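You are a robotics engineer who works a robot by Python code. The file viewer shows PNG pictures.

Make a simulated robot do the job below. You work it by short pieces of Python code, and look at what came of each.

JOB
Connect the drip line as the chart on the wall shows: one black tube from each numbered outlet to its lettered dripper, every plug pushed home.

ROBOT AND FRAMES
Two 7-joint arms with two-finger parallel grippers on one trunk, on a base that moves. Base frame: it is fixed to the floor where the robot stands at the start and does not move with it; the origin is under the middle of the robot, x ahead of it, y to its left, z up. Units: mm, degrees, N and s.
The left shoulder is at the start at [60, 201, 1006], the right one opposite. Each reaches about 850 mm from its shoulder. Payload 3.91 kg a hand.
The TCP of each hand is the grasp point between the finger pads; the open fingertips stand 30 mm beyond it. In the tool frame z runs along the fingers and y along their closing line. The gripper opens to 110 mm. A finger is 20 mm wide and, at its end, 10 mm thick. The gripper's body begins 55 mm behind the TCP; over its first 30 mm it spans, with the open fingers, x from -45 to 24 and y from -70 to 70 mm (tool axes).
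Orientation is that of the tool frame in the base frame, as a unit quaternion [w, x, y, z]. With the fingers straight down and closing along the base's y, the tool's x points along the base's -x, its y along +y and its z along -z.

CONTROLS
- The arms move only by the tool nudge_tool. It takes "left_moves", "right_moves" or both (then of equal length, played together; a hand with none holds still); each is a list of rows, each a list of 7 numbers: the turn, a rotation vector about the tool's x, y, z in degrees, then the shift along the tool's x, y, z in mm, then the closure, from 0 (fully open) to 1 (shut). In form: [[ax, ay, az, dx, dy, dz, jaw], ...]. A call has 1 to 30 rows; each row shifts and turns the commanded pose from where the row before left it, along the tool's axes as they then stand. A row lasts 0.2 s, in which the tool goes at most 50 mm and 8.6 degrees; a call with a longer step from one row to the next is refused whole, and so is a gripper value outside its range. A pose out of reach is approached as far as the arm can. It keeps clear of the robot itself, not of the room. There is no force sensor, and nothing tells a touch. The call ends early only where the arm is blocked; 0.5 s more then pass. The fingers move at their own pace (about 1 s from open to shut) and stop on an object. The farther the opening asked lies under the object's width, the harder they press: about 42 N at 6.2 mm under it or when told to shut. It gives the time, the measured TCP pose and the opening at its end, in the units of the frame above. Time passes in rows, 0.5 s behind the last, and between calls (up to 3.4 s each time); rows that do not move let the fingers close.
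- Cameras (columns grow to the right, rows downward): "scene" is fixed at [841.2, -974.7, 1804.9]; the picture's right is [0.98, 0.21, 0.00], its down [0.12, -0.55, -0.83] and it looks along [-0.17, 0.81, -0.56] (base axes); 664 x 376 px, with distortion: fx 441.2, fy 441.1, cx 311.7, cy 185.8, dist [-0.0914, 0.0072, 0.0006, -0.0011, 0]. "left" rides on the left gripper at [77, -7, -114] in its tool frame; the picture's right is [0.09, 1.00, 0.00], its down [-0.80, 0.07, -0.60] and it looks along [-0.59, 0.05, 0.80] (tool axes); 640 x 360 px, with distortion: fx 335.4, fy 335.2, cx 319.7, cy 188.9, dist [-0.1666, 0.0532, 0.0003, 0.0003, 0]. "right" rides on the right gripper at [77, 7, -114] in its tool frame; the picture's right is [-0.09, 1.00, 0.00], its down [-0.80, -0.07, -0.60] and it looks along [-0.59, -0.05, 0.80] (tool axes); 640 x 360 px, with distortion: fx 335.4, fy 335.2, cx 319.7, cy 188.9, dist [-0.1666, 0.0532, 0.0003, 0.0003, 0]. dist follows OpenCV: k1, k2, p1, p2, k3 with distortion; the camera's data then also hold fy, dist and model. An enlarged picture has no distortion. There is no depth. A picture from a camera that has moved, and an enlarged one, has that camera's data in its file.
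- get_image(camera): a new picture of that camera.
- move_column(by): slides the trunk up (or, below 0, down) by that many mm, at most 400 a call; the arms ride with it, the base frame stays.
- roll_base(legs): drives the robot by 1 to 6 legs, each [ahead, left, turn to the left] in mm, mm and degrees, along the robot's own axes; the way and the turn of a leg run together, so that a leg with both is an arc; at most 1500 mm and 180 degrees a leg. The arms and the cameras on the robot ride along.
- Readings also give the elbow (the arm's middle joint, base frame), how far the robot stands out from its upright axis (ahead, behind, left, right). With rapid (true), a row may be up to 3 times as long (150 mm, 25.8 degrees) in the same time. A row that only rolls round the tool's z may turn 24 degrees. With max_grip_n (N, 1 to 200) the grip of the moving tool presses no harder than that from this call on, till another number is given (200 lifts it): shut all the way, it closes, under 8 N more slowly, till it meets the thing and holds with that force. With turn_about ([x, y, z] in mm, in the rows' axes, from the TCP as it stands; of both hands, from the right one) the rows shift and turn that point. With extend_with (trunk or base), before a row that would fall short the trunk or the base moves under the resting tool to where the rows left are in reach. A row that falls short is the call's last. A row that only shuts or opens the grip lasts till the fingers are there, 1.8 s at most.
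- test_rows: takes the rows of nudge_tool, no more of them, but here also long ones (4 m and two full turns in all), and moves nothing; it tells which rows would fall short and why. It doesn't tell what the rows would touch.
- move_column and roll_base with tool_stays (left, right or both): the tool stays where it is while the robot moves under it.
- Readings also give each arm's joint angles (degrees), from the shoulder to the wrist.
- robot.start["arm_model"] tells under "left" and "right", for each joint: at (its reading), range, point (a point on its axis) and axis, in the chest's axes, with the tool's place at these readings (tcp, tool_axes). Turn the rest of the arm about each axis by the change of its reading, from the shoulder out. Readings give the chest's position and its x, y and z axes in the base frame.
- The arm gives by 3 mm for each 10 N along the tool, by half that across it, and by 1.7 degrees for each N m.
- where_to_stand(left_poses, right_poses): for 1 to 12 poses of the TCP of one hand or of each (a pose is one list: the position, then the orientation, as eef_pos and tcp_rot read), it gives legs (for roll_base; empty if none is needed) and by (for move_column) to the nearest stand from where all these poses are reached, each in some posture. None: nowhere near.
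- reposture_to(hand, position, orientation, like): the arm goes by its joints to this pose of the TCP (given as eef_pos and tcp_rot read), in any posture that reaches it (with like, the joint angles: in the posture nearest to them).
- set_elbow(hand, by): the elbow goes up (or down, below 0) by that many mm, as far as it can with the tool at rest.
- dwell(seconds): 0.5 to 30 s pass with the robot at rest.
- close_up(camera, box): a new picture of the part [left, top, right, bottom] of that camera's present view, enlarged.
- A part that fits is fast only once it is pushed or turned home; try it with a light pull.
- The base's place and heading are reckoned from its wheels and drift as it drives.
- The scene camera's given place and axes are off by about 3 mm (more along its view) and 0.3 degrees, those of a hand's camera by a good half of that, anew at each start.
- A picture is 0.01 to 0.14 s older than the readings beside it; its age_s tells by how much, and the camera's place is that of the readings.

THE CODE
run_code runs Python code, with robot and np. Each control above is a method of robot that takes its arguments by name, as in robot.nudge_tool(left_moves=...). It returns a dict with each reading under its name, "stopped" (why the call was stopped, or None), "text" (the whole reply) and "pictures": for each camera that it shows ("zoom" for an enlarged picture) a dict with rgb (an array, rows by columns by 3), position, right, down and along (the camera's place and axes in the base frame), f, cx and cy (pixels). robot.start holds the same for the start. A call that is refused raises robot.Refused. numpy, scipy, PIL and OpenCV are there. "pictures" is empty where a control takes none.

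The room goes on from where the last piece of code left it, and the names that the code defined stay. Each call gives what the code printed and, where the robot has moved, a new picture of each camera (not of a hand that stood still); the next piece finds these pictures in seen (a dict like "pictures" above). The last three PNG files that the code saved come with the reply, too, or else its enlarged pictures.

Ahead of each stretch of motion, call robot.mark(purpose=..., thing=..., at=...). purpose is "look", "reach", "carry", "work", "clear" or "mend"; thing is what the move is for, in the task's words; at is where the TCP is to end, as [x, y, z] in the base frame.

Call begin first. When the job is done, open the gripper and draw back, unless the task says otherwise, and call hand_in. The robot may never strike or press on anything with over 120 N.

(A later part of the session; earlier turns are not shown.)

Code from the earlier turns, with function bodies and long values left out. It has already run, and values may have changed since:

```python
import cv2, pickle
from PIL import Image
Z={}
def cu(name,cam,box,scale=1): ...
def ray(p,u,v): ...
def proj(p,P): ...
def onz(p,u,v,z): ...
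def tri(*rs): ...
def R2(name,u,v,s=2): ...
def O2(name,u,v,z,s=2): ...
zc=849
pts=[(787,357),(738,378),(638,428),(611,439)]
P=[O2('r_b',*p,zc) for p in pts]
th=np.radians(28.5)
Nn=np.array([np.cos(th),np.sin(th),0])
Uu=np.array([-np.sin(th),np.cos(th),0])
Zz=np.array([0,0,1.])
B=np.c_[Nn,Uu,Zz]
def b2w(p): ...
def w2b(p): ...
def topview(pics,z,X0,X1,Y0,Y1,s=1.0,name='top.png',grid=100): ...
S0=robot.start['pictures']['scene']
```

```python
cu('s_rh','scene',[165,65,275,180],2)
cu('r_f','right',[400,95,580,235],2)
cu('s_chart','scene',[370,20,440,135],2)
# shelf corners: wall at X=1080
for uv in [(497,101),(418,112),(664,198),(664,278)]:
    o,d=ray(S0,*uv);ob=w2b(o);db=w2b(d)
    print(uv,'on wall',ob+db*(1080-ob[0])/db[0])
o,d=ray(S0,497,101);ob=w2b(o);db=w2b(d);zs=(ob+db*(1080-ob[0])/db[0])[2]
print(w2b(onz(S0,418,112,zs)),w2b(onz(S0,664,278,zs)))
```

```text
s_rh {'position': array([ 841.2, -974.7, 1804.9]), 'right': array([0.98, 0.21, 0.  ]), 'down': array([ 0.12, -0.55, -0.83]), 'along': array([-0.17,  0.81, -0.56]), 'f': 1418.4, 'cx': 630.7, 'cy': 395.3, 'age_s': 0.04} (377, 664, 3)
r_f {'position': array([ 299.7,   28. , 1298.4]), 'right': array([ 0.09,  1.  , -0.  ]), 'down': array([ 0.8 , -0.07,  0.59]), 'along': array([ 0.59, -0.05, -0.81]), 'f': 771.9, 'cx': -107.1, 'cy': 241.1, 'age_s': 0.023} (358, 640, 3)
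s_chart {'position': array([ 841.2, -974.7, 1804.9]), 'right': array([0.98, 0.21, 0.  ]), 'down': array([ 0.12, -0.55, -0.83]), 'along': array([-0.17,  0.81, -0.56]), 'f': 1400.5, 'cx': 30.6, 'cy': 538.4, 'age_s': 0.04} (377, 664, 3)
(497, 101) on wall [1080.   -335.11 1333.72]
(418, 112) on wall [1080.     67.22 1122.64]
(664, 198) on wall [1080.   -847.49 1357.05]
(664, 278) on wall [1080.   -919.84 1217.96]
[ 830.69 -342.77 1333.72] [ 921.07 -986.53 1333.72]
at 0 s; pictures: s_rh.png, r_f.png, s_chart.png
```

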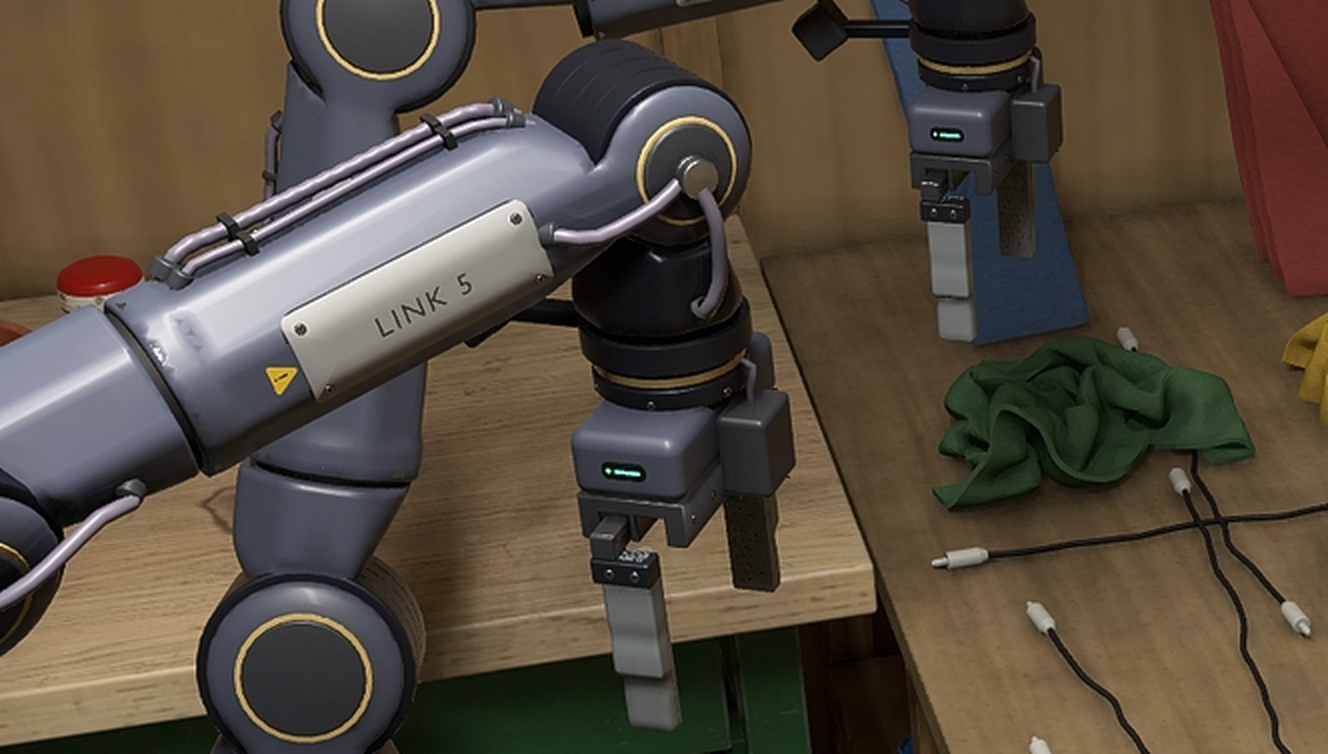

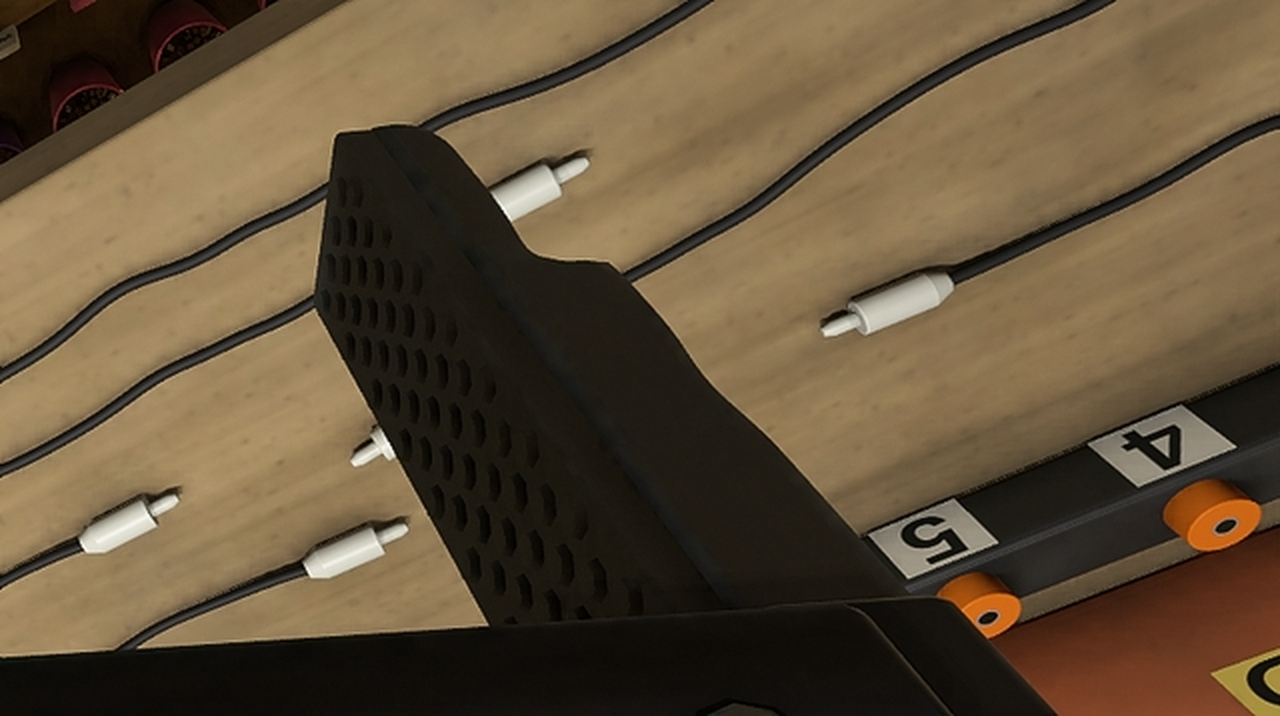

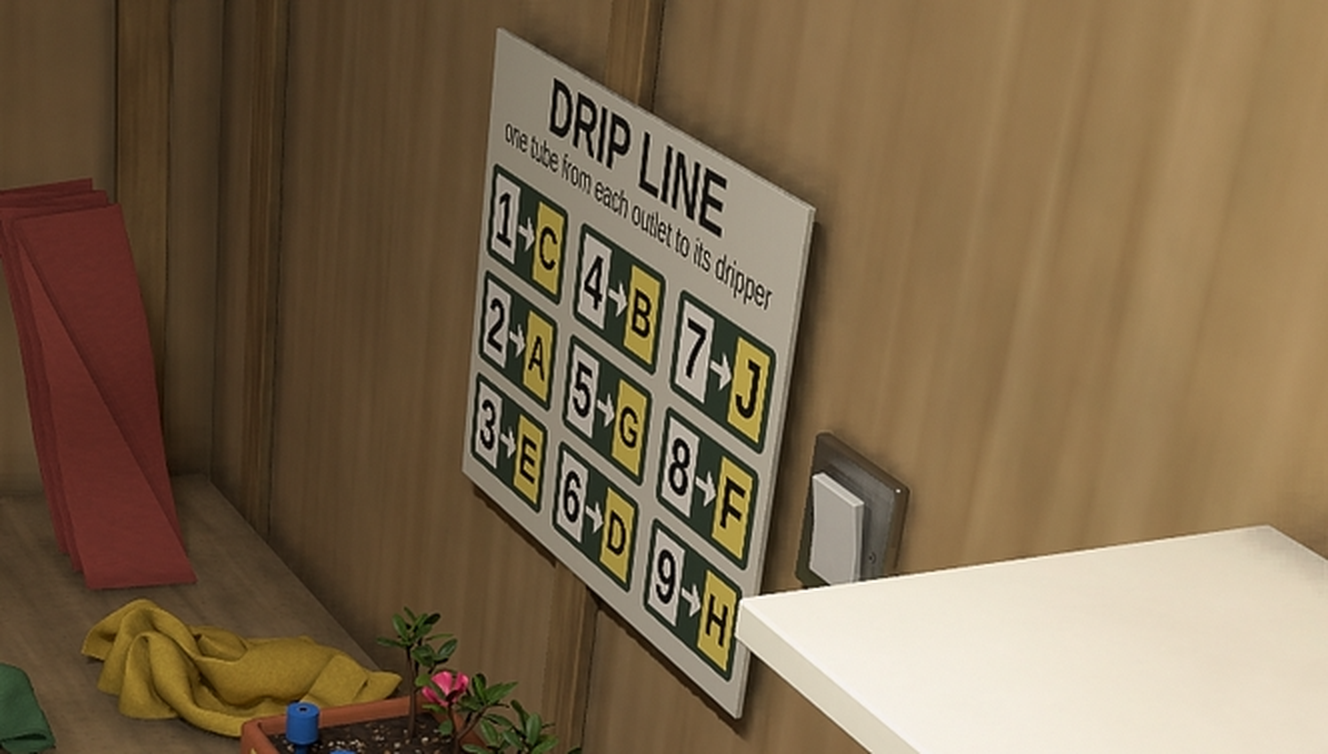

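```python
from scipy.spatial.transform import Rotation as Rot
def q2R(q): return Rot.from_quat([q[1],q[2],q[3],q[0]]).as_matrix()
def R2q(R):
    q=Rot.from_matrix(R).as_quat(); return [q[3],q[0],q[1],q[2]]
st=robot.start
Rr=q2R(st['right_tcp_rot']);pr=np.array(st['right_eef_pos'])
for uv in [(336,133),(315,296),(490,625),(372,129),(440,135)]:
    o,d=R2('r_f',*uv);o=Rr.T@(o-pr);d=Rr.T@d
    print(uv,o+d*(55-o[1])/d[1])
AM=st['arm_model']
def fk(h,q,all=False):
    m=AM[h];R=np.eye(3);t=np.zeros(3);pts=[];ax=[]
    for i in range(7):
        a=np.array(m['axis'][i]);a/=np.linalg.norm(a);p=np.array(m['point'][i])
        pts.append(R@p+t);ax.append(R@a)
        Ri=Rot.from_rotvec(a*np.radians(q[i]-m['at'][i])).as_matrix()
        t=R@(p-Ri@p)+t;R=R@Ri
    P=R@np.array(m['tcp'])+t;Rt=R@np.array(m['tool_axes']).T
    return (P,Rt,np.array(pts),np.array(ax)) if all else (P,Rt)
def ik(h,P,R,q0,it=60):
    q=np.array(q0,float);rg=np.array(AM[h]['range'])
    for _ in range(it):
        p,r,pts,ax=fk(h,q,True)
        e=np.r_[(P-p)/200,Rot.from_matrix(R@r.T).as_rotvec()]
        if np.linalg.norm(e)<1e-4:break
        J=np.r_[np.cross(ax,p-pts).T/200,ax.T]
        dq=J.T@np.linalg.solve(J@J.T+1e-3*np.eye(6),e)
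        dq*=min(1,.2/np.abs(dq).max())
        q=np.clip(q+np.degrees(dq),rg[:,0],rg[:,1])
    return q,np.linalg.norm(e)
# orientations in bench axes
def Rz(a): return Rot.from_euler('z',a,degrees=True).as_matrix()
def Ry(a): return Rot.from_euler('y',a,degrees=True).as_matrix()
R0=np.diag([-1.,1,-1])
def ori(yaw,lean): # fingers point 'lean' degrees from straight down, toward heading 'yaw'; camera on the trailing side
    return Rz(yaw)@Ry(-lean)@R0
print(ori(0,35))
for X0 in (130,180):
  for h,P,yaw,lean in [('right',[760,-620,870],-90,35),('right',[760,-175,870],90,35),('right',[600,-40,870],90,35),('right',[564,-274,870],-90,35),('right',[900,-264,975],0,55),('right',[800,-264,910],0,55),('right',[900,36,975],0,55),('right',[800,36,910],0,55),('left',[900,336,975],0,55),('left',[900,36,975],0,55),('left',[730,492,870],90,35),('left',[755,290,870],-90,35),('left',[560,435,870],180,35),('left',[1000,435,870],0,35)]:
    q=np.array(AM[h]['at']);p0,r0=fk(h,q);Pt=np.array(P)-[X0,0,1006];Rt=ori(yaw,lean)
    for s in np.linspace(0,1,10):
        q,e=ik(h,p0+(Pt-p0)*s,ori(yaw*s,lean*s),q)
    print(X0,h,P,yaw,q.round(),round(e,3),fk(h,q,True)[2][3].round()+[X0,0,1006])
```

```text
(336, 133) [10.43 55.   27.25]
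(315, 296) [-8.05 55.   27.33]
(490, 625) [ -9.06  55.   -23.77]
(372, 129) [15.06 55.   17.6 ]
(440, 135) [21.28 55.    2.11]
[[-0.82  0.    0.57]
 [ 0.    1.    0.  ]
 [-0.57  0.   -0.82]]
130 right [760, -620, 870] -90 [ 23.  73. -21.  13. -30.  71.  69.] 0.0 [ 485. -356. 1058.]
130 right [760, -175, 870] 90 [ 21.  62.  33.  54. -14.  70. -89.] 0.0 [ 466. -358. 1120.]
130 right [600, -40, 870] 90 [ 19.  46.  36. 101. -18.  38. -68.] 0.0 [ 420. -356. 1198.]
130 right [564, -274, 870] -90 [-23.  38. -20. 109. -53.  57. 136.] 0.0 [ 381. -215. 1284.]
130 right [900, -264, 975] 0 [  4.  49.   1.  63. -43.  14.  23.] 0.0 [ 444. -294. 1208.]
130 right [800, -264, 910] 0 [-26.  52. -50.  93. -52. -21.  59.] 0.0 [ 428. -166. 1242.]
130 right [900, 36, 975] 0 [-28.  69.  -7.  45. -58.  33.  59.] 0.0 [ 467. -108. 1173.]
130 right [800, 36, 910] 0 [-43.  63. -26.  78. -86.  19. 107.] 0.0 [ 408.  -61. 1221.]
130 left [900, 336, 975] 0 [ 12.  49.   3.  59. -16.  15.  -8.] 0.0 [ 438.  324. 1198.]
130 left [900, 36, 975] 0 [-23.  61. -10.  56. -58.  24.  58.] 0.0 [ 460.  146. 1200.]
130 left [730, 492, 870] 90 [  4.  56. -25.  58. -38.  58.  92.] 0.0 [ 467.  285. 1179.]
130 left [755, 290, 870] -90 [  24.   61.   18.   43.   -1.   81. -105.] 0.0 [ 457.  371. 1121.]
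130 left [560, 435, 870] 180 [ 15.  47. -15.  67. -20.  92. 162.] 0.0 [ 428.  340. 1200.]
130 left [1000, 435, 870] 0 [ 15. 102.   5.   2. -11. 112. -32.] 2.504 [508. 258. 913.]
180 right [760, -620, 870] -90 [ 19.  58. -24.  44. -33.  56.  76.] 0.0 [ 509. -351. 1144.]
180 right [760, -175, 870] 90 [ 25.  54.  32.  71. -12.  62. -89.] 0.0 [ 484. -380. 1155.]
180 right [600, -40, 870] 90 [ 19.  41.  36. 112. -15.  32. -68.] 0.0 [ 448. -360. 1220.]
180 right [564, -274, 870] -90 [-25.  33. -18. 119. -57.  56. 143.] 0.0 [ 407. -227. 1298.]
180 right [900, -264, 975] 0 [ -2.  41.  -8.  78. -50.   6.  35.] 0.0 [ 462. -284. 1247.]
180 right [800, -264, 910] 0 [-35.  53. -62. 104. -47. -31.  59.] 0.0 [ 461. -127. 1250.]
180 right [900, 36, 975] 0 [-34.  61. -13.  63. -67.  28.  74.] 0.0 [ 484. -106. 1218.]
180 right [800, 36, 910] 0 [-47.  58. -25.  90. -99.  23. 123.] 0.0 [ 434.  -66. 1246.]
180 left [900, 336, 975] 0 [ 12.  41.   1.  74. -16.   8.  -7.] 0.0 [ 453.  330. 1233.]
180 left [900, 36, 975] 0 [-29.  54. -15.  72. -72.  21.  76.] 0.0 [ 478.  144. 1238.]
180 left [730, 492, 870] 90 [  3.  48. -25.  73. -45.  52.  98.] 0.0 [ 488.  291. 1216.]
180 left [755, 290, 870] -90 [  28.   51.   16.   62.    2.   73. -107.] 0.0 [ 471.  388. 1165.]
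180 left [560, 435, 870] 180 [ 18.  40. -12.  80. -24.  86. 164.] 0.0 [ 444.  352. 1228.]
180 left [1000, 435, 870] 0 [ 17.  92.   5.   2. -10.  76. -27.] 1.222 [562. 290. 963.]
at 0 s; pictures: none, as the robot has not moved
```

```python
LOG=[]   # (reading, pictures)
def brief(r):
    for h in ('left','right'):
        P=w2b(r[h+'_eef_pos']);R=B.T@q2R(r[h+'_tcp_rot'])
        print(h,'P',P,'z',R[:,2],'y',R[:,1],'open',r[h+'_opening'],'q',r[h+'_joint angles'])
    print('clock',r['clock'],'stopped',r['stopped'],'chest',w2b(r['chest position']))
tgt=b2w([170,0,0])[:2]-np.array([-1.8,2.8])
V=np.array([[np.sin(th),-(1-np.cos(th))],[1-np.cos(th),np.sin(th)]])/th
al=np.linalg.solve(V,tgt);print(al)
robot.mark(purpose='reach',thing='black tubes on the bench',at=[470,280,1182])
r=robot.roll_base(legs=[[float(al[0]),float(al[1]),28.5]])
cur=r
print(r['text']);brief(r)
```

```text
[167.55  39.09]
clock: 2.2
left_eef_pos: [232.7, 680.3, 1147.7]
left_tcp_rot: [0.0, -0.248, 0.969, -0.001]
left_opening: 110.0
left_joint angles: [24.2, 6.4, -2.5, 67.2, -17.7, 96.8, -30.3]
left_elbow: [74.2, 410.0, 1314.4]
right_eef_pos: [470.0, 276.7, 1182.8]
right_tcp_rot: [-0.001, -0.248, 0.969, -0.001]
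right_opening: 109.9
right_joint angles: [-38.6, 27.2, 13.8, 66.4, -19.0, 102.7, 50.2]
right_elbow: [407.2, -23.7, 1319.7]
trunk travel left (down, up): [-450.0, 140.0]
robot x, y, heading: [147.0, 80.2, 28.7]
stands out: [431.0, 287.0, 558.0, 297.0]
chest position: [150.4, 78.6, 1005.2]
chest axes: [[0.8773, 0.4799, -0.0016], [-0.4799, 0.8773, -0.0011], [0.0008, 0.0017, 1.0]]
left P [ 529.11  486.82 1147.7 ] z [-0. -0. -1.] y [-0.  1. -0.] open 110.0 q [24.2, 6.4, -2.5, 67.2, -17.7, 96.8, -30.3]
right P [ 545.07   18.9  1182.8 ] z [-0. -0. -1.] y [-0.  1. -0.] open 109.9 q [-38.6, 27.2, 13.8, 66.4, -19.0, 102.7, 50.2]
clock 2.2 stopped None chest [ 169.68   -2.69 1005.2 ]
at 2 s; pictures: scene, right, left
```

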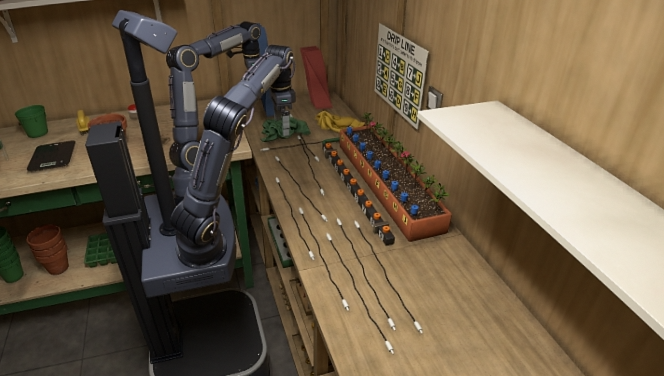

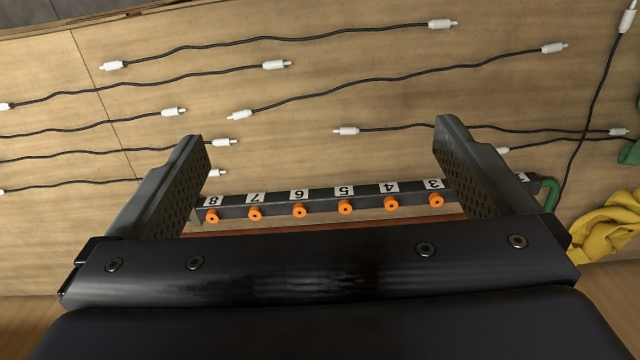

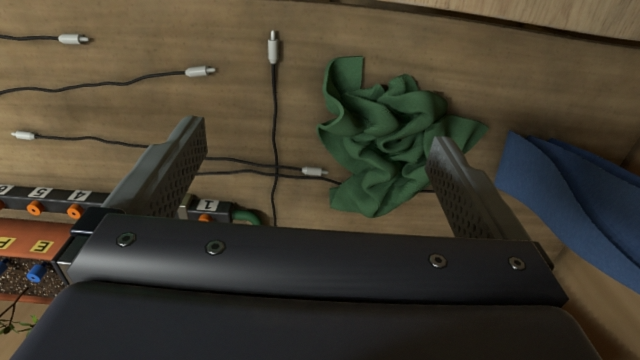

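```python
from scipy import ndimage as ndi
def zoom_at(cam,P,w=107,view=None):
    view=view or VIEW[cam]
    u,v=proj(view,P);H,W=view['rgb'].shape[:2];h=w*H/W
    l=min(max(u-w/2,0),W-w);t=min(max(v-h/2,0),H-h)
    return robot.close_up(camera=cam,box=[float(l),float(t),float(l+w),float(t+h)])['pictures']['zoom']
VIEW={}
def look(cams=('scene','left','right')):
    for c in cams:
        r=robot.get_image(camera=c);VIEW[c]=r['pictures'][c]
    return r
def find_hole(p,P,search=7):
    uv=proj(p,P);dist=np.linalg.norm(P-p['position']);s=p['f']/dist
    im=p['rgb'].astype(float);H,W=im.shape[:2]
    R=int((search+8)*s)+3;u0,v0=int(round(uv[0])),int(round(uv[1]))
    l,t,rr,b=max(u0-R,0),max(v0-R,0),min(u0+R,W),min(v0+R,H)
    if rr-l<10 or b-t<10: return None
    c=im[t:b,l:rr];mx=c.max(2);sat=(mx-c.min(2))
    col=(np.abs(c[...,0]-c[...,2])>0.5*mx)&(mx>60)
    if col.sum()<10:return None
    ref=np.percentile(mx[col],80)
    dark=mx<0.42*ref
    lab,n=ndi.label(dark);best=None
    el=abs((P-p['position'])[2])/dist
    for i in range(1,n+1):
        m=lab==i;a=m.sum()/s/s/el
        if a<10 or a>70: continue
        if m[0].any() or m[-1].any() or m[:,0].any() or m[:,-1].any():continue
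        ring=ndi.binary_dilation(m,iterations=max(2,int(2.5*s*el)))&~m
        if (mx[ring]>0.42*ref).mean()<0.95: continue
        m2=ndi.binary_dilation(m,iterations=1)
        wgt=np.clip(0.55*ref-mx,0,0.3*ref)*m2
        cy,cx=ndi.center_of_mass(wgt)
        d=np.hypot(cx+l-uv[0],cy+t-uv[1])/s
        if d<search+3 and(best is None or d<best[0]):best=(d,cx+l,cy+t,2*np.sqrt(a/np.pi))
    return None if best is None else (best[1],best[2],best[3])
LET='ABCDEFGHJ'
SOCK={}
for i in range(9):
    SOCK[str(i+1)]=b2w([820,338-75*i,883]);SOCK[LET[i]]=b2w([920,338-75*i,947])
OBS=[]  # cam, name, camera pose dict, uv
def slim(p): return {k:v for k,v in p.items() if k!='rgb'}
def sheet(tiles,name,cols=6):
    if not tiles:return
    h,w=tiles[0].shape[:2];rows=(len(tiles)+cols-1)//cols
    out=np.zeros((rows*h,cols*w,3),np.uint8)
    for i,t in enumerate(tiles): out[i//cols*h:(i//cols+1)*h,i%cols*w:(i%cols+1)*w]=t
    Image.fromarray(out).save(name)
def tile(p,uv,lab='',half=30,out=180,mark=True):
    k=out/(2*half)
    M=np.array([[k,0,out/2-k*uv[0]],[0,k,out/2-k*uv[1]]])
    t=cv2.warpAffine(p['rgb'],M,(out,out),flags=cv2.INTER_CUBIC)
    if mark: cv2.drawMarker(t,(out//2,out//2),(0,255,0),cv2.MARKER_CROSS,7,1)
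    cv2.putText(t,lab,(2,14),0,.45,(255,255,0),1);return t
def survey(cam,names,search=7,add=True):
    tiles=[]
    for n in names:
        P=SOCK[n];v=VIEW[cam];uv=proj(v,P);H,W=v['rgb'].shape[:2]
        if (P-v['position'])@v['along']<30 or not(5<uv[0]<W-5 and 5<uv[1]<H-5):continue
        if cam!='scene' and uv[1]>235 and 60<uv[0]<580: continue
        d=np.linalg.norm(P-v['position'])
        p=zoom_at(cam,P,max(107,335/d*70))
        f=find_hole(p,P,search)
        if f is None: continue
        if add: OBS.append((cam,n,slim(p),np.array(f[:2]),cur['clock']))
        tiles.append(tile(p,f[:2],f'{cam[0]} {n} {f[2]:.1f}',half=18*p['f']/d))
    return tiles
look()
tl=survey('scene',list(SOCK))+survey('right',list(SOCK),12)+survey('left',list(SOCK),12)
sheet(tl,'sheet.png',7)
for c,n,p,uv,_ in OBS: print(c,n,w2b(onz(p,*uv,SOCK[n][2])))
```

```text
scene 1 [824.4  339.51 883.  ]
scene A [920.18 340.96 947.  ]
scene 2 [824.72 264.78 883.  ]
scene B [920.49 266.76 947.  ]
scene 3 [825.17 190.18 883.  ]
scene C [921.11 192.17 947.  ]
scene 4 [825.46 115.91 883.  ]
scene D [921.24 117.59 947.  ]
scene 5 [825.91  41.68 883.  ]
scene E [921.61  43.14 947.  ]
scene 6 [826.38 -33.04 883.  ]
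scene F [922.03 -31.5  947.  ]
scene 7 [ 826.42 -107.38  883.  ]
scene G [ 922.53 -105.77  947.  ]
scene 8 [ 826.88 -182.01  883.  ]
scene H [ 922.84 -180.34  947.  ]
scene 9 [ 827.41 -256.34  883.  ]
scene J [ 923.23 -254.78  947.  ]
right 3 [816.84 186.64 883.  ]
right 4 [817.62 111.84 883.  ]
right 5 [818.6   37.03 883.  ]
right 6 [819.39 -37.72 883.  ]
right 7 [ 820.15 -112.32  883.  ]
right 8 [ 821.12 -187.16  883.  ]
left 4 [817.13 108.12 883.  ]
at 2 s; pictures: sheet.png
```

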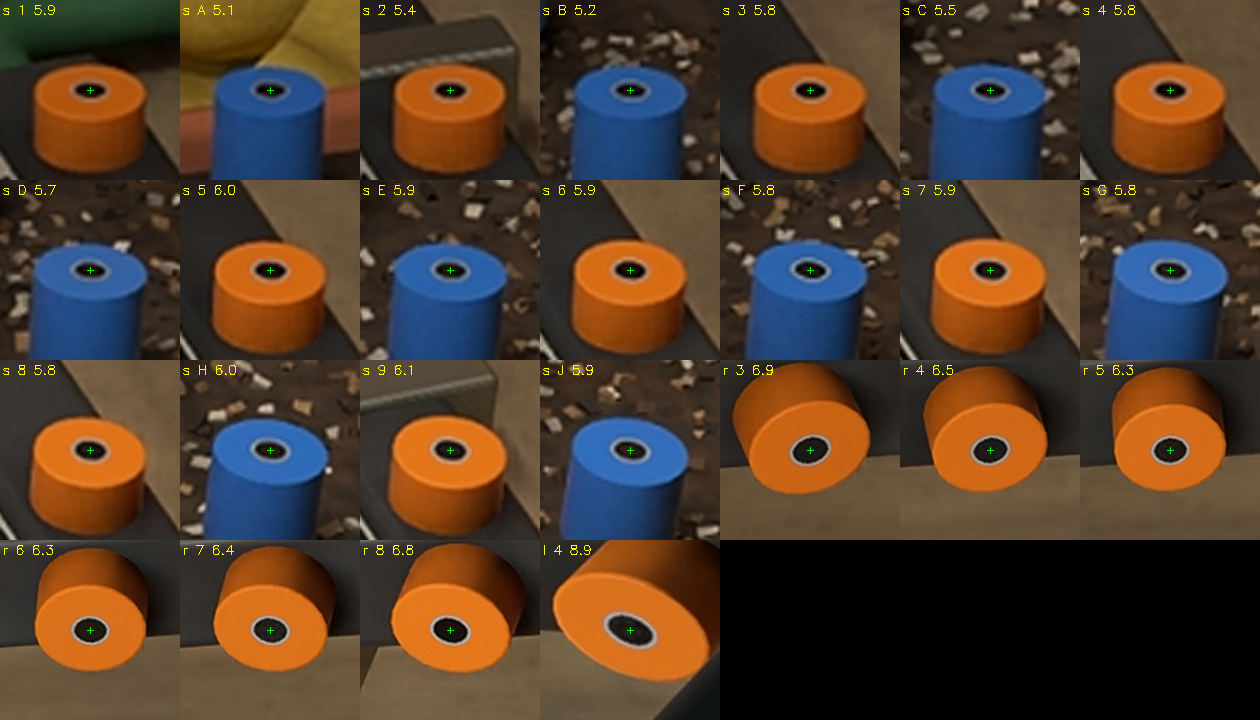

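```python
tl=[]
for h in ('right','left'):
    R=q2R(cur[h+'_tcp_rot']);P=np.array(cur[h+'_eef_pos'])
    for sg in (-1,1):
        p=zoom_at(h,P+R@np.array([0,58*sg,25]),120);Z[f'f_{h}{sg}']=p
        im=np.clip((p['rgb']/255.)**0.6*255,0,255).astype(np.uint8).copy()
        for x in(-10,10):
            for z in (30,20,10):
                uv=proj(p,P+R@np.array([x,55*sg,z]));cv2.drawMarker(im,tuple(int(round(a)) for a in uv),(0,255,0),cv2.MARKER_CROSS,7,1)
        tl.append(im)
sheet(tl,'sheet.png',2);print(tl[0].shape)
```

```text
(358, 640, 3)
at 2 s; pictures: sheet.png
```

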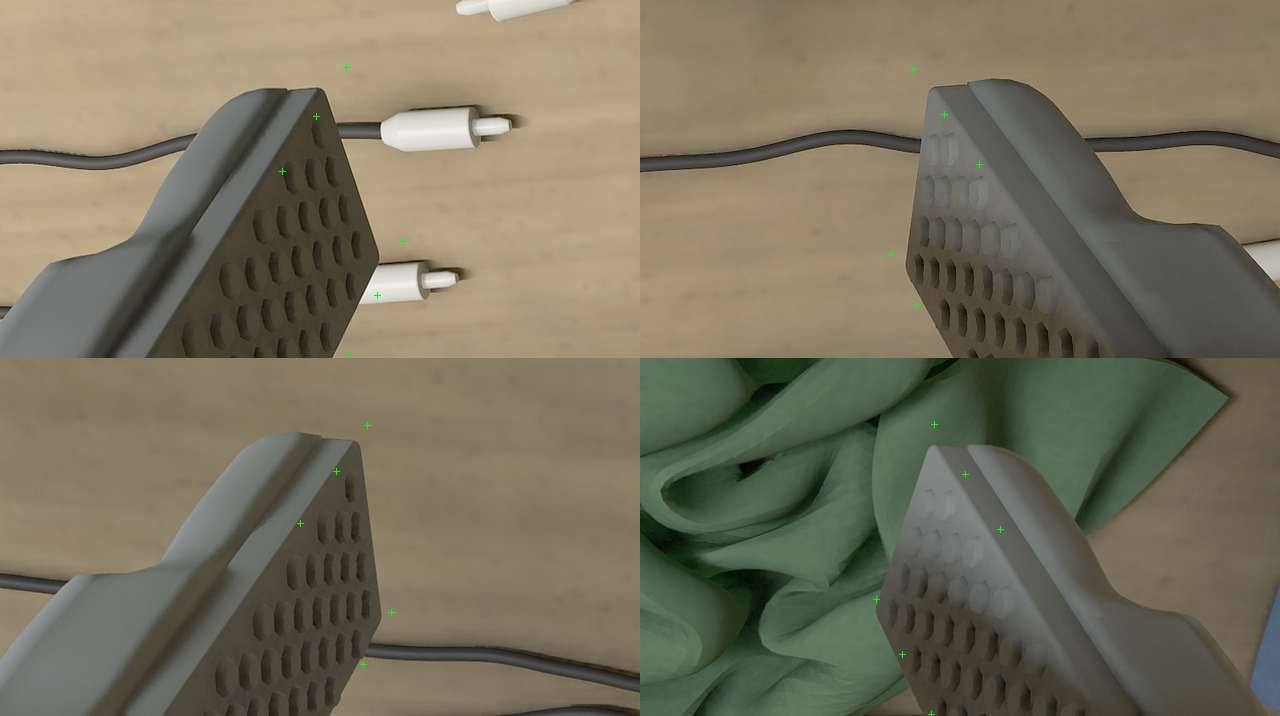

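```python
from scipy.optimize import least_squares
FOBS=[]
for h,sg,c1,c2 in [('right',-1,(322,88),(380,257)),('right',1,(291,87),(266,268)),('left',-1,(359,83),(382,261)),('left',1,(290,88),(236,253))]:
    R=q2R(cur[h+'_tcp_rot']);P=np.array(cur[h+'_eef_pos']);p=slim(Z[f'f_{h}{sg}'])
    FOBS.append((h,sg,1,p,R,P,np.array(c1,float)));FOBS.append((h,sg,-1,p,R,P,np.array(c2,float)))
CI={'scene':0,'left':1,'right':2}
def corr(p,c,pn=None):
    Rc=np.c_[p['right'],p['down'],p['along']]
    u,_,vt=np.linalg.svd(Rc);Rc=u@vt
    pos=p['position']+Rc@c[:3];Rc=Rc@Rot.from_rotvec(np.radians(c[3:])).as_matrix()
    if pn is not None:
        pos=pos+pn[:3];Rc=Rot.from_rotvec(np.radians(pn[3:])).as_matrix()@Rc
    q=dict(p);q.update(position=pos,right=Rc[:,0],down=Rc[:,1],along=Rc[:,2]);return q
def sockmodel(m):
    Rm=Rot.from_rotvec(np.radians(m[3:6])).as_matrix();out={}
    for i in range(9):
        out[str(i+1)]=b2w(m[:3]+Rm@np.array([0,(4-i)*m[6],0]))
        out[LET[i]]=b2w(m[:3]+Rm@np.array([m[7],(4-i)*m[6]+m[8],m[9]]))
    return out
X0=np.r_[820,37,883,0,0,0.4,75,97,0,64,np.zeros(18),9.3,27.5]
PTS={}   # extra fixed points: name -> list of (cam,pose,uv,clock)
def bundle(verbose=True):
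    global CAL,SOCK,MODEL,PXYZ,PN
    keys=sorted({(o[0],o[4]) for o in OBS if o[0]!='scene'}|{(o[0],o[3]) for v in PTS.values() for o in v if o[0]!='scene'})
    ki={k:i for i,k in enumerate(keys)};pn=list(PTS)
    p0=[tri(*[ray(o[1],*o[2]) for o in PTS[n]])[0] for n in pn]
    x0=np.r_[X0,np.zeros(6*len(keys)),np.ravel(p0)];n0=len(X0);n1=n0+6*len(keys)
    def res(x):
        S=sockmodel(x[:10]);C=x[10:28].reshape(3,6);N=x[n0:n1].reshape(-1,6);Q=x[n1:].reshape(-1,3);r=[]
        def one(c,p,uv,t,P,sig):
            q=corr(p,C[CI[c]],None if c=='scene' else N[ki[(c,t)]])
            r.extend((proj(q,P)-uv)*np.linalg.norm(P-q['position'])/q['f']/sig)
        for c,n,p,uv,t in OBS: one(c,p,uv,t,S[n],0.15)
        for j,n in enumerate(pn):
            for c,p,uv,t in PTS[n]: one(c,p,uv,t,Q[j],0.3)
        for h,sg,sx,p,R,P,uv in FOBS:
            q=corr(p,C[CI[h]]);r.extend((proj(q,P+R@np.array([sx*x[28],55*sg,x[29]]))-uv)*160/q['f']/0.25)
        r.extend(C[0]/[6,6,8,.4,.4,.4]);r.extend((C[1:]/[1.7,1.7,2.2,.2,.2,.2]).ravel())
        r.extend((N/[.4,.4,.4,.06,.06,.06]).ravel());r.extend([x[3]/.1,x[4]/.1,x[8]/1])
        return np.array(r)
    s=least_squares(res,x0,loss='soft_l1',f_scale=2.5);x=s.x
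    MODEL=x[:10];SOCK=sockmodel(MODEL);CAL={c:x[10:28].reshape(3,6)[i] for c,i in CI.items()}
    PXYZ={n:x[n1:].reshape(-1,3)[j] for j,n in enumerate(pn)};PN={k:x[n0:n1].reshape(-1,6)[i] for k,i in ki.items()}
    sd=np.sqrt(np.diag(np.linalg.inv(s.jac.T@s.jac)))
    if verbose:
        print('rms',np.sqrt(np.mean(s.fun**2)).round(2),'model',MODEL,'sd',sd[:10]);print(CAL);print('sd',sd[16:28]);print('finger',x[28:30],sd[28:30])
        for n in pn: print(n,w2b(PXYZ[n]))
bundle()
```

```text
rms 0.41 model [816.61  36.85 886.23  -0.01  -0.     0.64  73.92  94.78   0.38  64.14] sd [1.57 0.98 2.44 0.08 0.1  0.13 0.29 0.59 0.59 0.68]
{'scene': array([ 1.33,  1.18,  2.78, -0.02, -0.27, -0.22]), 'left': array([ 0.29,  1.01, -2.05,  0.07,  0.09, -0.15]), 'right': array([ 0.44, -0.45,  2.51, -0.11, -0.03,  0.  ])}
sd [0.52 0.95 1.26 0.16 0.16 0.11 0.41 0.95 1.25 0.16 0.13 0.09]
finger [ 9.47 26.04] [0.1  1.52]
at 2 s; pictures: none, as the robot has not moved
```

```python
from scipy.spatial import ConvexHull
SH=np.array([11.5,7.5,1.5,2.5,7.0,23.,29.,4.5]) # tip s, taper s, tip r, pin r, body r, body len, total back, back r
ANG=np.linspace(0,2*np.pi,40,endpoint=False)
def plug_polys(p,S,a,sh=None):
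    sh=SH if sh is None else sh
    e1=np.cross(a,p['position']-S);e1/=np.linalg.norm(e1);e2=np.cross(a,e1)
    C=np.outer(np.cos(ANG),e1)+np.outer(np.sin(ANG),e2);out=[]
    for prof in ([(sh[0],sh[2]),(sh[1],sh[3]),(-1,sh[3])],[(0,sh[4]),(-sh[5],sh[4]),(-sh[6],sh[7])]):
        uv=proj(p,np.concatenate([S+s*a+r*C for s,r in prof]));h=ConvexHull(uv);out.append((uv[h.vertices],h.equations))
    return out
def sil_res(p,pts,S,a,sh=None):
    d=[(pts@eq[:,:2].T+eq[:,2]).max(1) for _,eq in plug_polys(p,S,a,sh)]
    return np.minimum(*d)*np.linalg.norm(S-p['position'])/p['f']
def white_contour(p,P,rad=30,thr=0.24,dark_ok=False):
    im=cv2.GaussianBlur(p['rgb'].astype(np.float32),(0,0),0.7);mx=im.max(2);mn=im.min(2)
    uv=proj(p,P);s=p['f']/np.linalg.norm(P-p['position']);H,W=mx.shape
    yy,xx=np.mgrid[:H,:W];roi=np.hypot(xx-uv[0],yy-uv[1])<rad*s
    ref=np.percentile(mn[roi],97)
    up=2;imu=cv2.resize(im,None,fx=up,fy=up,interpolation=cv2.INTER_LINEAR);mx=imu.max(2);mn=imu.min(2)
    m=((mx-mn)<thr*mx)&(mn>0.42*ref)&(cv2.resize(roi.astype(np.uint8),None,fx=up,fy=up,interpolation=0)>0)
    m=ndi.binary_opening(m,iterations=1)
    lab,n=ndi.label(m)
    if n==0:return None
    sc=ndi.sum(m*(mn>0.75*ref),lab,range(1,n+1));big=lab==np.argmax(sc)+1
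    near=ndi.binary_dilation(big,iterations=int(2*s*up)+1)
    keep=[i for i in np.unique(lab[near]) if i>0 and sc[i-1]>0.01*sc.max()]
    m=ndi.binary_fill_holes(ndi.binary_closing(np.isin(lab,keep),iterations=2))
    cs,_=cv2.findContours(m.astype(np.uint8),cv2.RETR_EXTERNAL,cv2.CHAIN_APPROX_NONE)
    pts=(np.concatenate([c[:,0] for c in cs])+.5)/up-.5
    pts=pts[(pts[:,0]>1)&(pts[:,1]>1)&(pts[:,0]<W-2)&(pts[:,1]<H-2)]
    return pts[::max(1,len(pts)//250)]
def avec(yaw,pit=0):
    y,t=np.radians([yaw,pit]);return b2w([np.cos(y)*np.cos(t),np.sin(y)*np.cos(t),np.sin(t)])
def draw_plug(p,S,a,pts=None,lab='',out=320,mm=30):
    c=proj(p,S-9*a);half=mm*p['f']/np.linalg.norm(S-p['position']);t=tile(p,c,lab,half,out,False);k=out/2/half
    if pts is not None:
        for q in (pts-c)*k+out/2:
            if 0<=q[0]<out-1 and 0<=q[1]<out-1: t[int(round(q[1])),int(round(q[0]))]=(255,0,0)
    for poly,_ in plug_polys(p,S,a): cv2.polylines(t,[(((poly-c)*k+out/2)*16).astype(np.int32)],True,(0,255,0),1,cv2.LINE_AA,4)
    return t
def cview(cam,P,mm=110):
    v=VIEW[cam];d=np.linalg.norm(P-v['position']);H,W=v['rgb'].shape[:2]
    p=zoom_at(cam,P,min(W-2,max(W/6,v['f']/d*mm)));return corr(p,CAL[cam],PN.get((cam,cur['clock']))),p
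ZP=849.
def fit_plug(cams,c,yaw,z=None,freez=False,lab=''):
    # c: bench XY of the body's middle; returns shoulder point (bench), yaw
    z=ZP if z is None else z
    P=b2w([c[0],c[1],z]);V=[]
    for cam in cams:
        p,raw=cview(cam,P);pts=white_contour(p,P,34);V.append((p,pts,cam,raw))
    p,pts=V[0][:2];m=w2b(onz(p,*(pts.min(0)+pts.max(0))/2,z))+9*w2b(avec(yaw))
    def res(x): return np.concatenate([sil_res(p,pts,b2w([x[0],x[1],x[3] if freez else z]),avec(x[2])) for p,pts,_,_ in V])
    x=np.array([m[0],m[1],yaw,z])
    for fs in (2,.3): s=least_squares(res,x,loss='cauchy',f_scale=fs,diff_step=None,x_scale=[1,1,3,1]);x=s.x
    S=np.array([x[0],x[1],x[3] if freez else z])
    print(lab,cams,'shoulder',S,'yaw',x[2].round(1),'med',np.median(np.abs(s.fun)).round(2))
    return S,x[2],[draw_plug(p,b2w(S),avec(x[2]),pts,lab+' '+cam) for p,pts,cam,_ in V],V
tl=[];PV={}
for n,c,yaw in [('T5L',(550,170),90),('T5R',(560,-275),-90),('T6L',(590,-45),90),('T7L',(640,-210),90),('T4R',(655,-105),-85),('T3R',(698,45),-90)]:
    S,y,t,V=fit_plug(['right','scene'],c,yaw,freez=True,lab=n);tl+=t;PV[n]=(S,y,V)
sheet(tl,'sheet.png',4)
```

```text
T5L ['right', 'scene'] shoulder [551.91 184.75 845.57] yaw 88.1 med 0.71
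T5R ['right', 'scene'] shoulder [ 562.12 -284.5   846.97] yaw -91.4 med 0.85
T6L ['right', 'scene'] shoulder [589.29 -34.29 846.74] yaw 87.5 med 0.65
T7L ['right', 'scene'] shoulder [ 639.92 -198.48  847.77] yaw 88.5 med 0.75
T4R ['right', 'scene'] shoulder [ 658.93 -115.76  848.16] yaw -84.6 med 0.51
T3R ['right', 'scene'] shoulder [696.78  36.69 848.43] yaw -96.8 med 0.46
at 2 s; pictures: sheet.png
```

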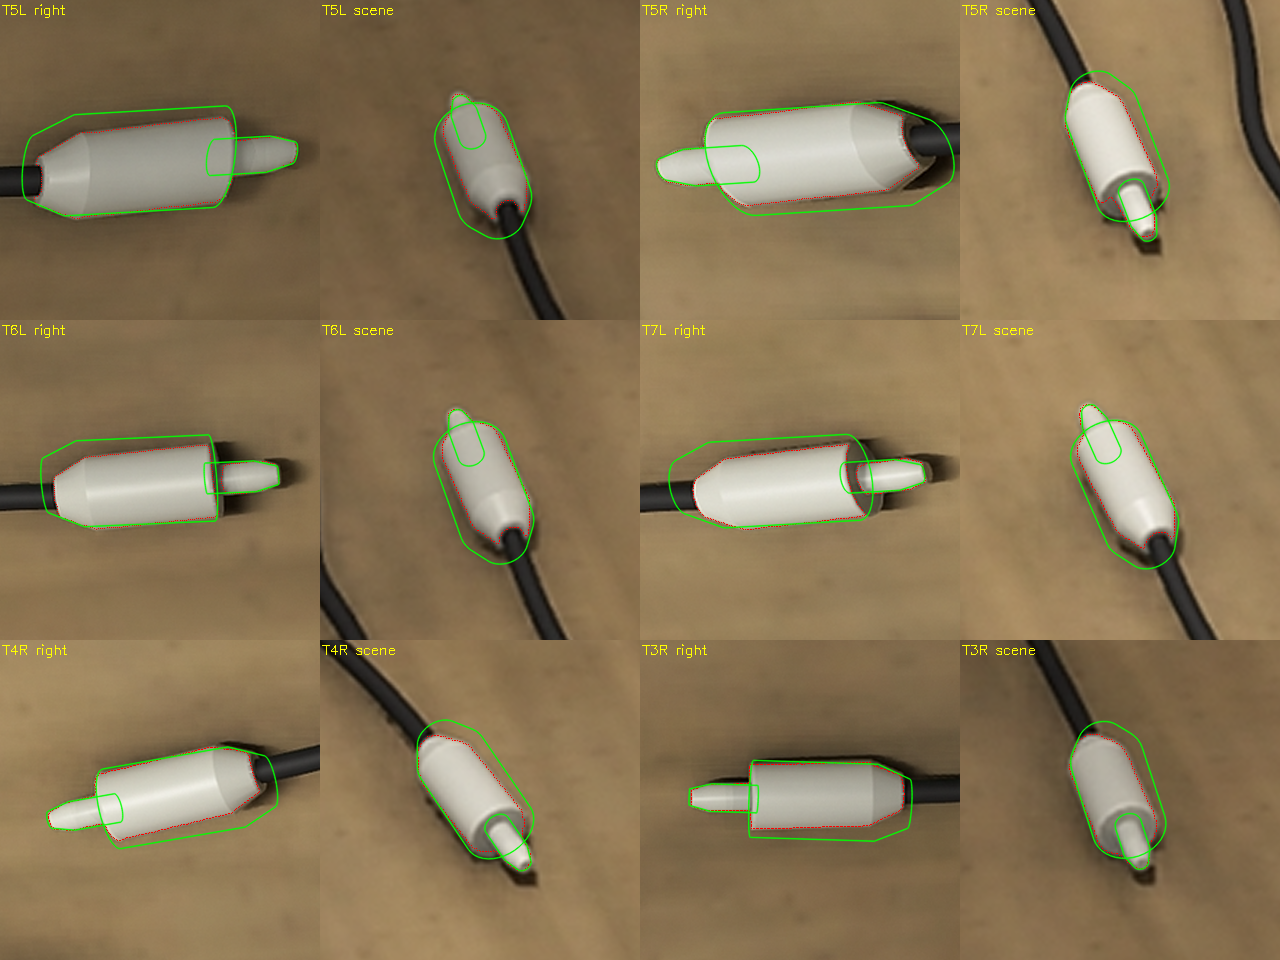

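```python
names=list(PV)
def res(x):
    r=[]
    for i,n in enumerate(names):
        y=x[8+4*i:12+4*i]
        for p,pts,cam,_ in PV[n][2]:
            if cam=='right' or True: r.append(sil_res(p,pts[::2],b2w(y[:3]),avec(y[3]),x[:8])*(1 if cam=='right' else .5))
    return np.concatenate(r)
x=np.r_[11,7,1.4,2.3,6,22,27.5,3.3,np.ravel([np.r_[PV[n][0],PV[n][1]] for n in names])]
for fs in (1,.2):
    s=least_squares(res,x,loss='cauchy',f_scale=fs,max_nfev=25);x=s.x
print(x[:8]);print(x[8:].reshape(-1,4),np.median(np.abs(s.fun)))
SH=x[:8].copy()
tl=[]
for i,n in enumerate(names):
    y=x[8+4*i:12+4*i]
    tl+=[draw_plug(p,b2w(y[:3]),avec(y[3]),pts,n) for p,pts,cam,_ in PV[n][2]]
sheet(tl,'sheet.png',4)
```

```text
[10.96  8.12  1.47  2.44  5.86 21.06 26.85  3.42]
[[ 552.13  184.76  846.61   91.04]
 [ 561.58 -284.57  847.84  -88.66]
 [ 589.44  -34.39  847.85   90.81]
 [ 640.28 -197.65  848.08   91.91]
 [ 658.53 -116.06  848.18  -81.02]
 [ 696.35   36.63  848.4   -93.37]] 0.07554832684685099
at 2 s; pictures: sheet.png
```

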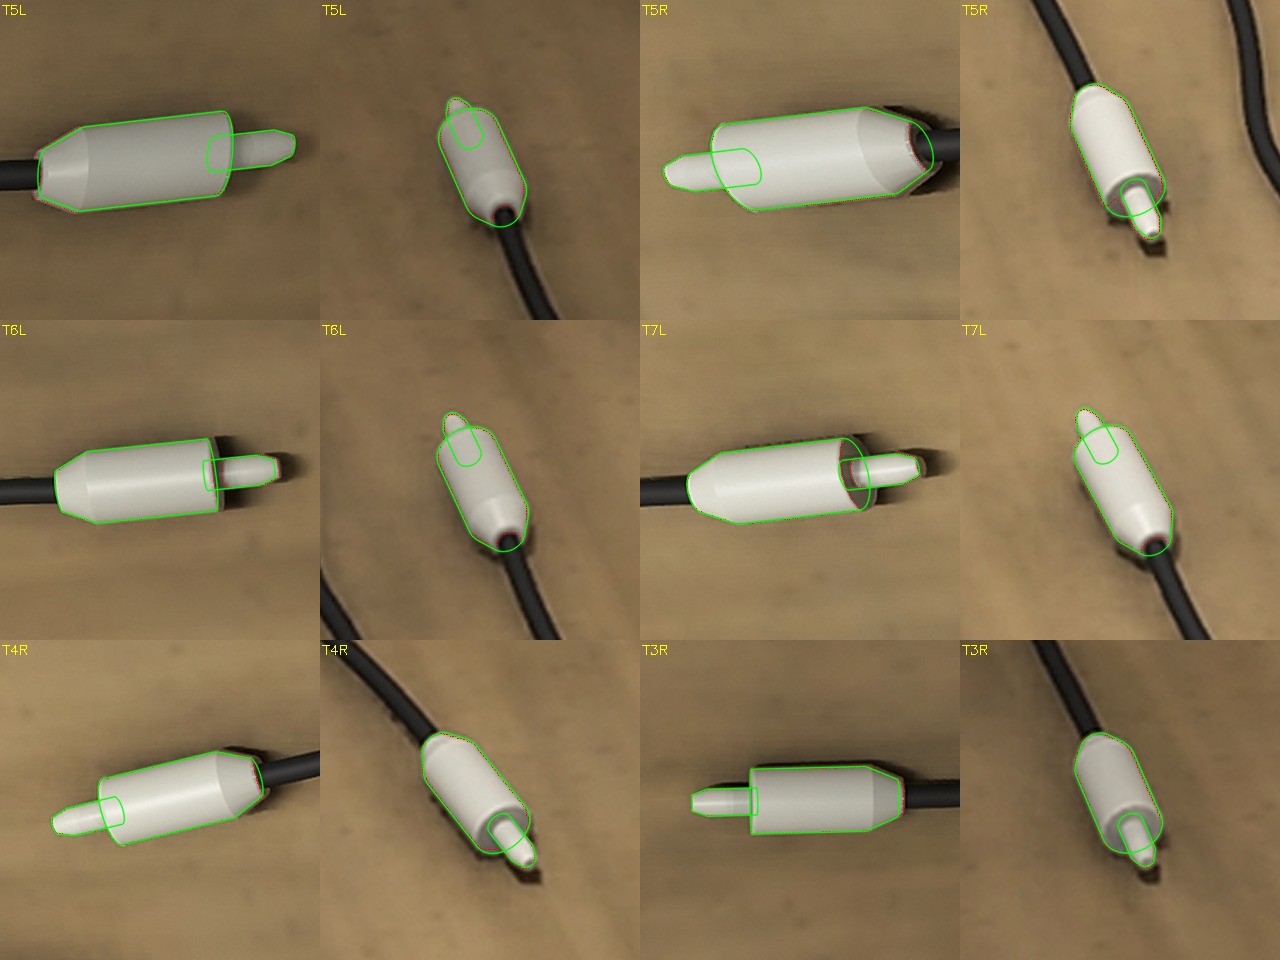

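```python
from scipy.interpolate import PchipInterpolator
def add_pt(n,V,S,yaw):
    for p,pts,cam,raw in V:
        s=least_squares(lambda x:sil_res(p,pts,b2w([x[0],x[1],S[2]]),avec(x[2])),[S[0],S[1],yaw],loss='cauchy',f_scale=.2)
        PTS.setdefault(n,[]).append((cam,slim(raw),proj(p,b2w([s.x[0],s.x[1],S[2]])),cur['clock']))
for i,n in enumerate(names):
    y=x[8+4*i:12+4*i];add_pt(n,PV[n][2],y[:3],y[3])
ZP=848.
PHI=40.
def axes(phi=None):
    f=np.radians(PHI if phi is None else phi);return np.array([np.cos(f),0,np.sin(f)]),np.array([np.sin(f),0,-np.cos(f)])
def Rx(a): return Rot.from_euler('x',a,degrees=True).as_matrix()
def oriv(v): return Rz(v[0])@Rx(v[2] if len(v)>2 else 0)@Ry(-v[1])@R0
def meas(h,r=None):
    r=r or cur;return w2b(r[h+'_eef_pos']),B.T@q2R(r[h+'_tcp_rot'])
def toypr(R,near=0):
    yaw,roll,ml=Rot.from_matrix(R@R0.T).as_euler('ZXY',degrees=True)
    yaw+=360*round((near-yaw)/360);return np.array([yaw,-ml,roll])
YAW={'left':0,'right':0};JAW={'left':0.,'right':0.};CMD={}
def state(h):
    P,R=meas(h);return np.r_[P,toypr(R,YAW[h])]
def W(P,yaw,lean,roll=0): return np.r_[P,yaw,lean,roll]
def sample(h,wps,v=42,w=7.5,n=None,start=None,ease=True):
    K=np.array([state(h) if start is None else start]+list(wps))
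    c=[max(np.linalg.norm(b[:3]-a[:3])/v,np.degrees(Rot.from_matrix(oriv(b[3:])@oriv(a[3:]).T).magnitude())/w,1e-3) for a,b in zip(K,K[1:])]
    f=PchipInterpolator(np.r_[0,np.cumsum(c)],K);tt=np.linspace(0,sum(c),400);D=f(tt)
    Rs=Rot.from_matrix([oriv(d[3:]) for d in D])
    ds=np.maximum(np.linalg.norm(np.diff(D[:,:3],axis=0),axis=1)/v,np.degrees((Rs[1:]*Rs[:-1].inv()).magnitude())/w)
    s=np.r_[0,np.cumsum(ds+1e-9)];T=s[-1]
    if n is None: n=int(np.ceil(T+(1.3 if ease and T>1 else 0)))
    wt=np.ones(n)
    if ease and n>=3: wt[0]=.55;wt[-1]=.4;wt[-2]=.8 if n>3 else 1
    ss=np.r_[0,np.cumsum(wt)]/wt.sum()*T
    return f(np.interp(ss,s,tt))
def torows(D,jaws):
    rows=[]
    for a,b,j in zip(D,D[1:],jaws):
        Ra,Rb=oriv(a[3:]),oriv(b[3:])
        rows.append([float(x) for x in np.r_[np.degrees(Rot.from_matrix(Ra.T@Rb).as_rotvec()),Ra.T@(b[:3]-a[:3]),j]])
    return rows
def simq(h,D):
    q=np.array(cur[h+'_joint angles']);C=np.array(cur['chest position']);A=np.array(cur['chest axes']).T;out=[]
    for d in D[1:]:
        q,e=ik(h,A.T@(b2w(d[:3])-C),A.T@B@oriv(d[3:]),q);out.append(np.r_[q,e])
    return np.array(out)
def jw(mm): return 1-mm/110
def test(h,wps,**k):
    D=sample(h,wps,**k);rows=torows(D,[JAW[h]]*len(D));print(len(rows),'rows; q end',simq(h,D)[-1].round(1))
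    print(robot.test_rows(**{h+'_moves':rows[:30]})['text'])
def send(rows,**k):
    global cur
    n=len(next(iter(rows.values())))
    for i in range(0,n,30):
        cur=robot.nudge_tool(**{h+'_moves':r[i:i+30] for h,r in rows.items()},**k)
        if cur['stopped']: print('STOPPED',cur['stopped']);break
    for h,r in rows.items(): JAW[h]=r[-1][6]
    look()
def go(h,wps,jaw=None,tail=(),kw={},**k):
    D=sample(h,wps,**k);j=JAW[h] if jaw is None else jaw
    rows=torows(D,[j]*len(D) if np.isscalar(j) else j(len(D)-1))+[[0,0,0,0,0,0,float(t)] for t in tail]
    YAW[h]=D[-1,3];CMD[h]=D[-1].copy();t0=cur['clock'];send({h:rows},**kw)
    s=state(h);print(h,len(rows),'rows %.1fs'%(cur['clock']-t0),'at',s,'err',s-D[-1],'open',cur[h+'_opening'],'q',cur[h+'_joint angles'],'chest z',cur['chest position'][2])
SA,SHH=28.,-22.3   # plug shoulder in the tool: along plug axis, and along 'up at the pick'
def pickpose(S,yaw,h,up=0,phi=None,near=None):
    phi=PHI if phi is None else phi
    y=yaw+180;near=0 if near is None else near;y+=360*round((near-y)/360)
    a,u=axes(phi);R=oriv([y,-phi])
    return W(np.array(S)+[0,0,up]-R@(SA*a+SHH*u),y,-phi)
S9,y9,t,V9=fit_plug(['scene'],(755,-622),-90,lab='T9R');add_pt('T9R',V9,S9,y9)
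hov=pickpose(S9,y9,'right',60);print(hov)
wps=[W([660,-300,1090],45,-15),hov]
test('right',wps)
```

```text
T9R ['scene'] shoulder [ 755.53 -630.49  848.  ] yaw -89.6 med 0.09
[ 755.31 -602.49  930.3    90.44  -40.      0.  ]
19 rows; q end [ 23.7  50.6   1.6  47.8 -62.2  66.2 -94.1   0. ]
every row is in reach
at 2 s; pictures: scene, 072_zoom.png
```

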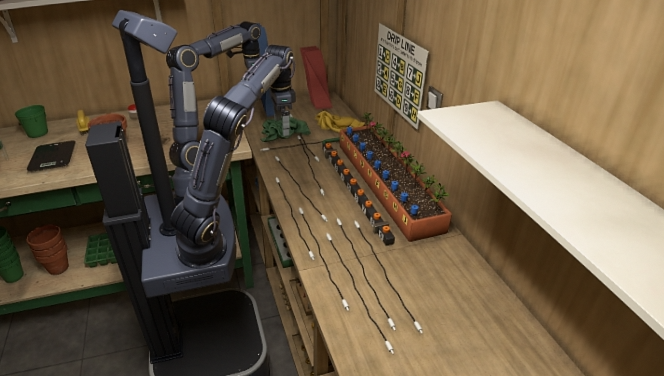

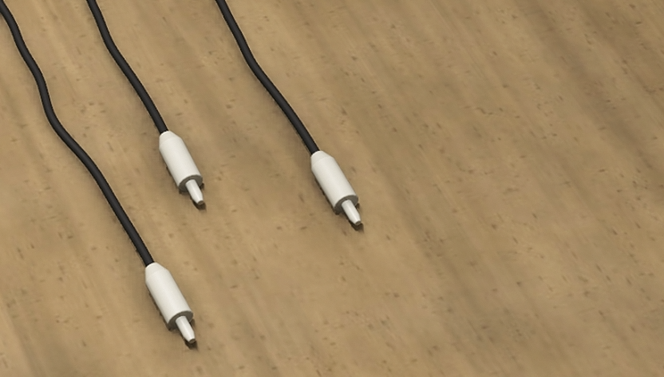

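```python
def mark(purpose,thing,v): robot.mark(purpose=purpose,thing=thing,at=[float(a) for a in b2w(v[:3])])
mark('reach','plug of the black tube for 7 to J',pickpose(S9,y9,'right'))
go('right',wps,jaw=jw(36))
tl=[];PV={}
for n,c,yaw in [('T9R',(755,-622),-90),('T8R',(692,-590),-90),('T7R',(653,-657),-90)]:
    S,y,t,V=fit_plug(['right','scene'],c,yaw,freez=True,lab=n);tl+=t;PV[n]=(S,y,V)
sheet(tl,'sheet.png',4)
```

```text
right 19 rows 4.2s at [ 754.46 -603.08  931.5    90.4   -39.96    0.32] err [-0.85 -0.59  1.2  -0.05  0.04  0.32] open 36.0 q [23.5, 50.6, 1.1, 47.5, -61.7, 66.3, -94.5] chest z 1006.9
T9R ['right', 'scene'] shoulder [ 754.63 -631.74  849.6 ] yaw -89.3 med 0.26
T8R ['right', 'scene'] shoulder [ 691.43 -600.78  848.45] yaw -90.8 med 0.15
T7R ['right', 'scene'] shoulder [ 656.61 -665.33  847.92] yaw -87.8 med 0.13
at 6 s; pictures: scene, right, sheet.png
```

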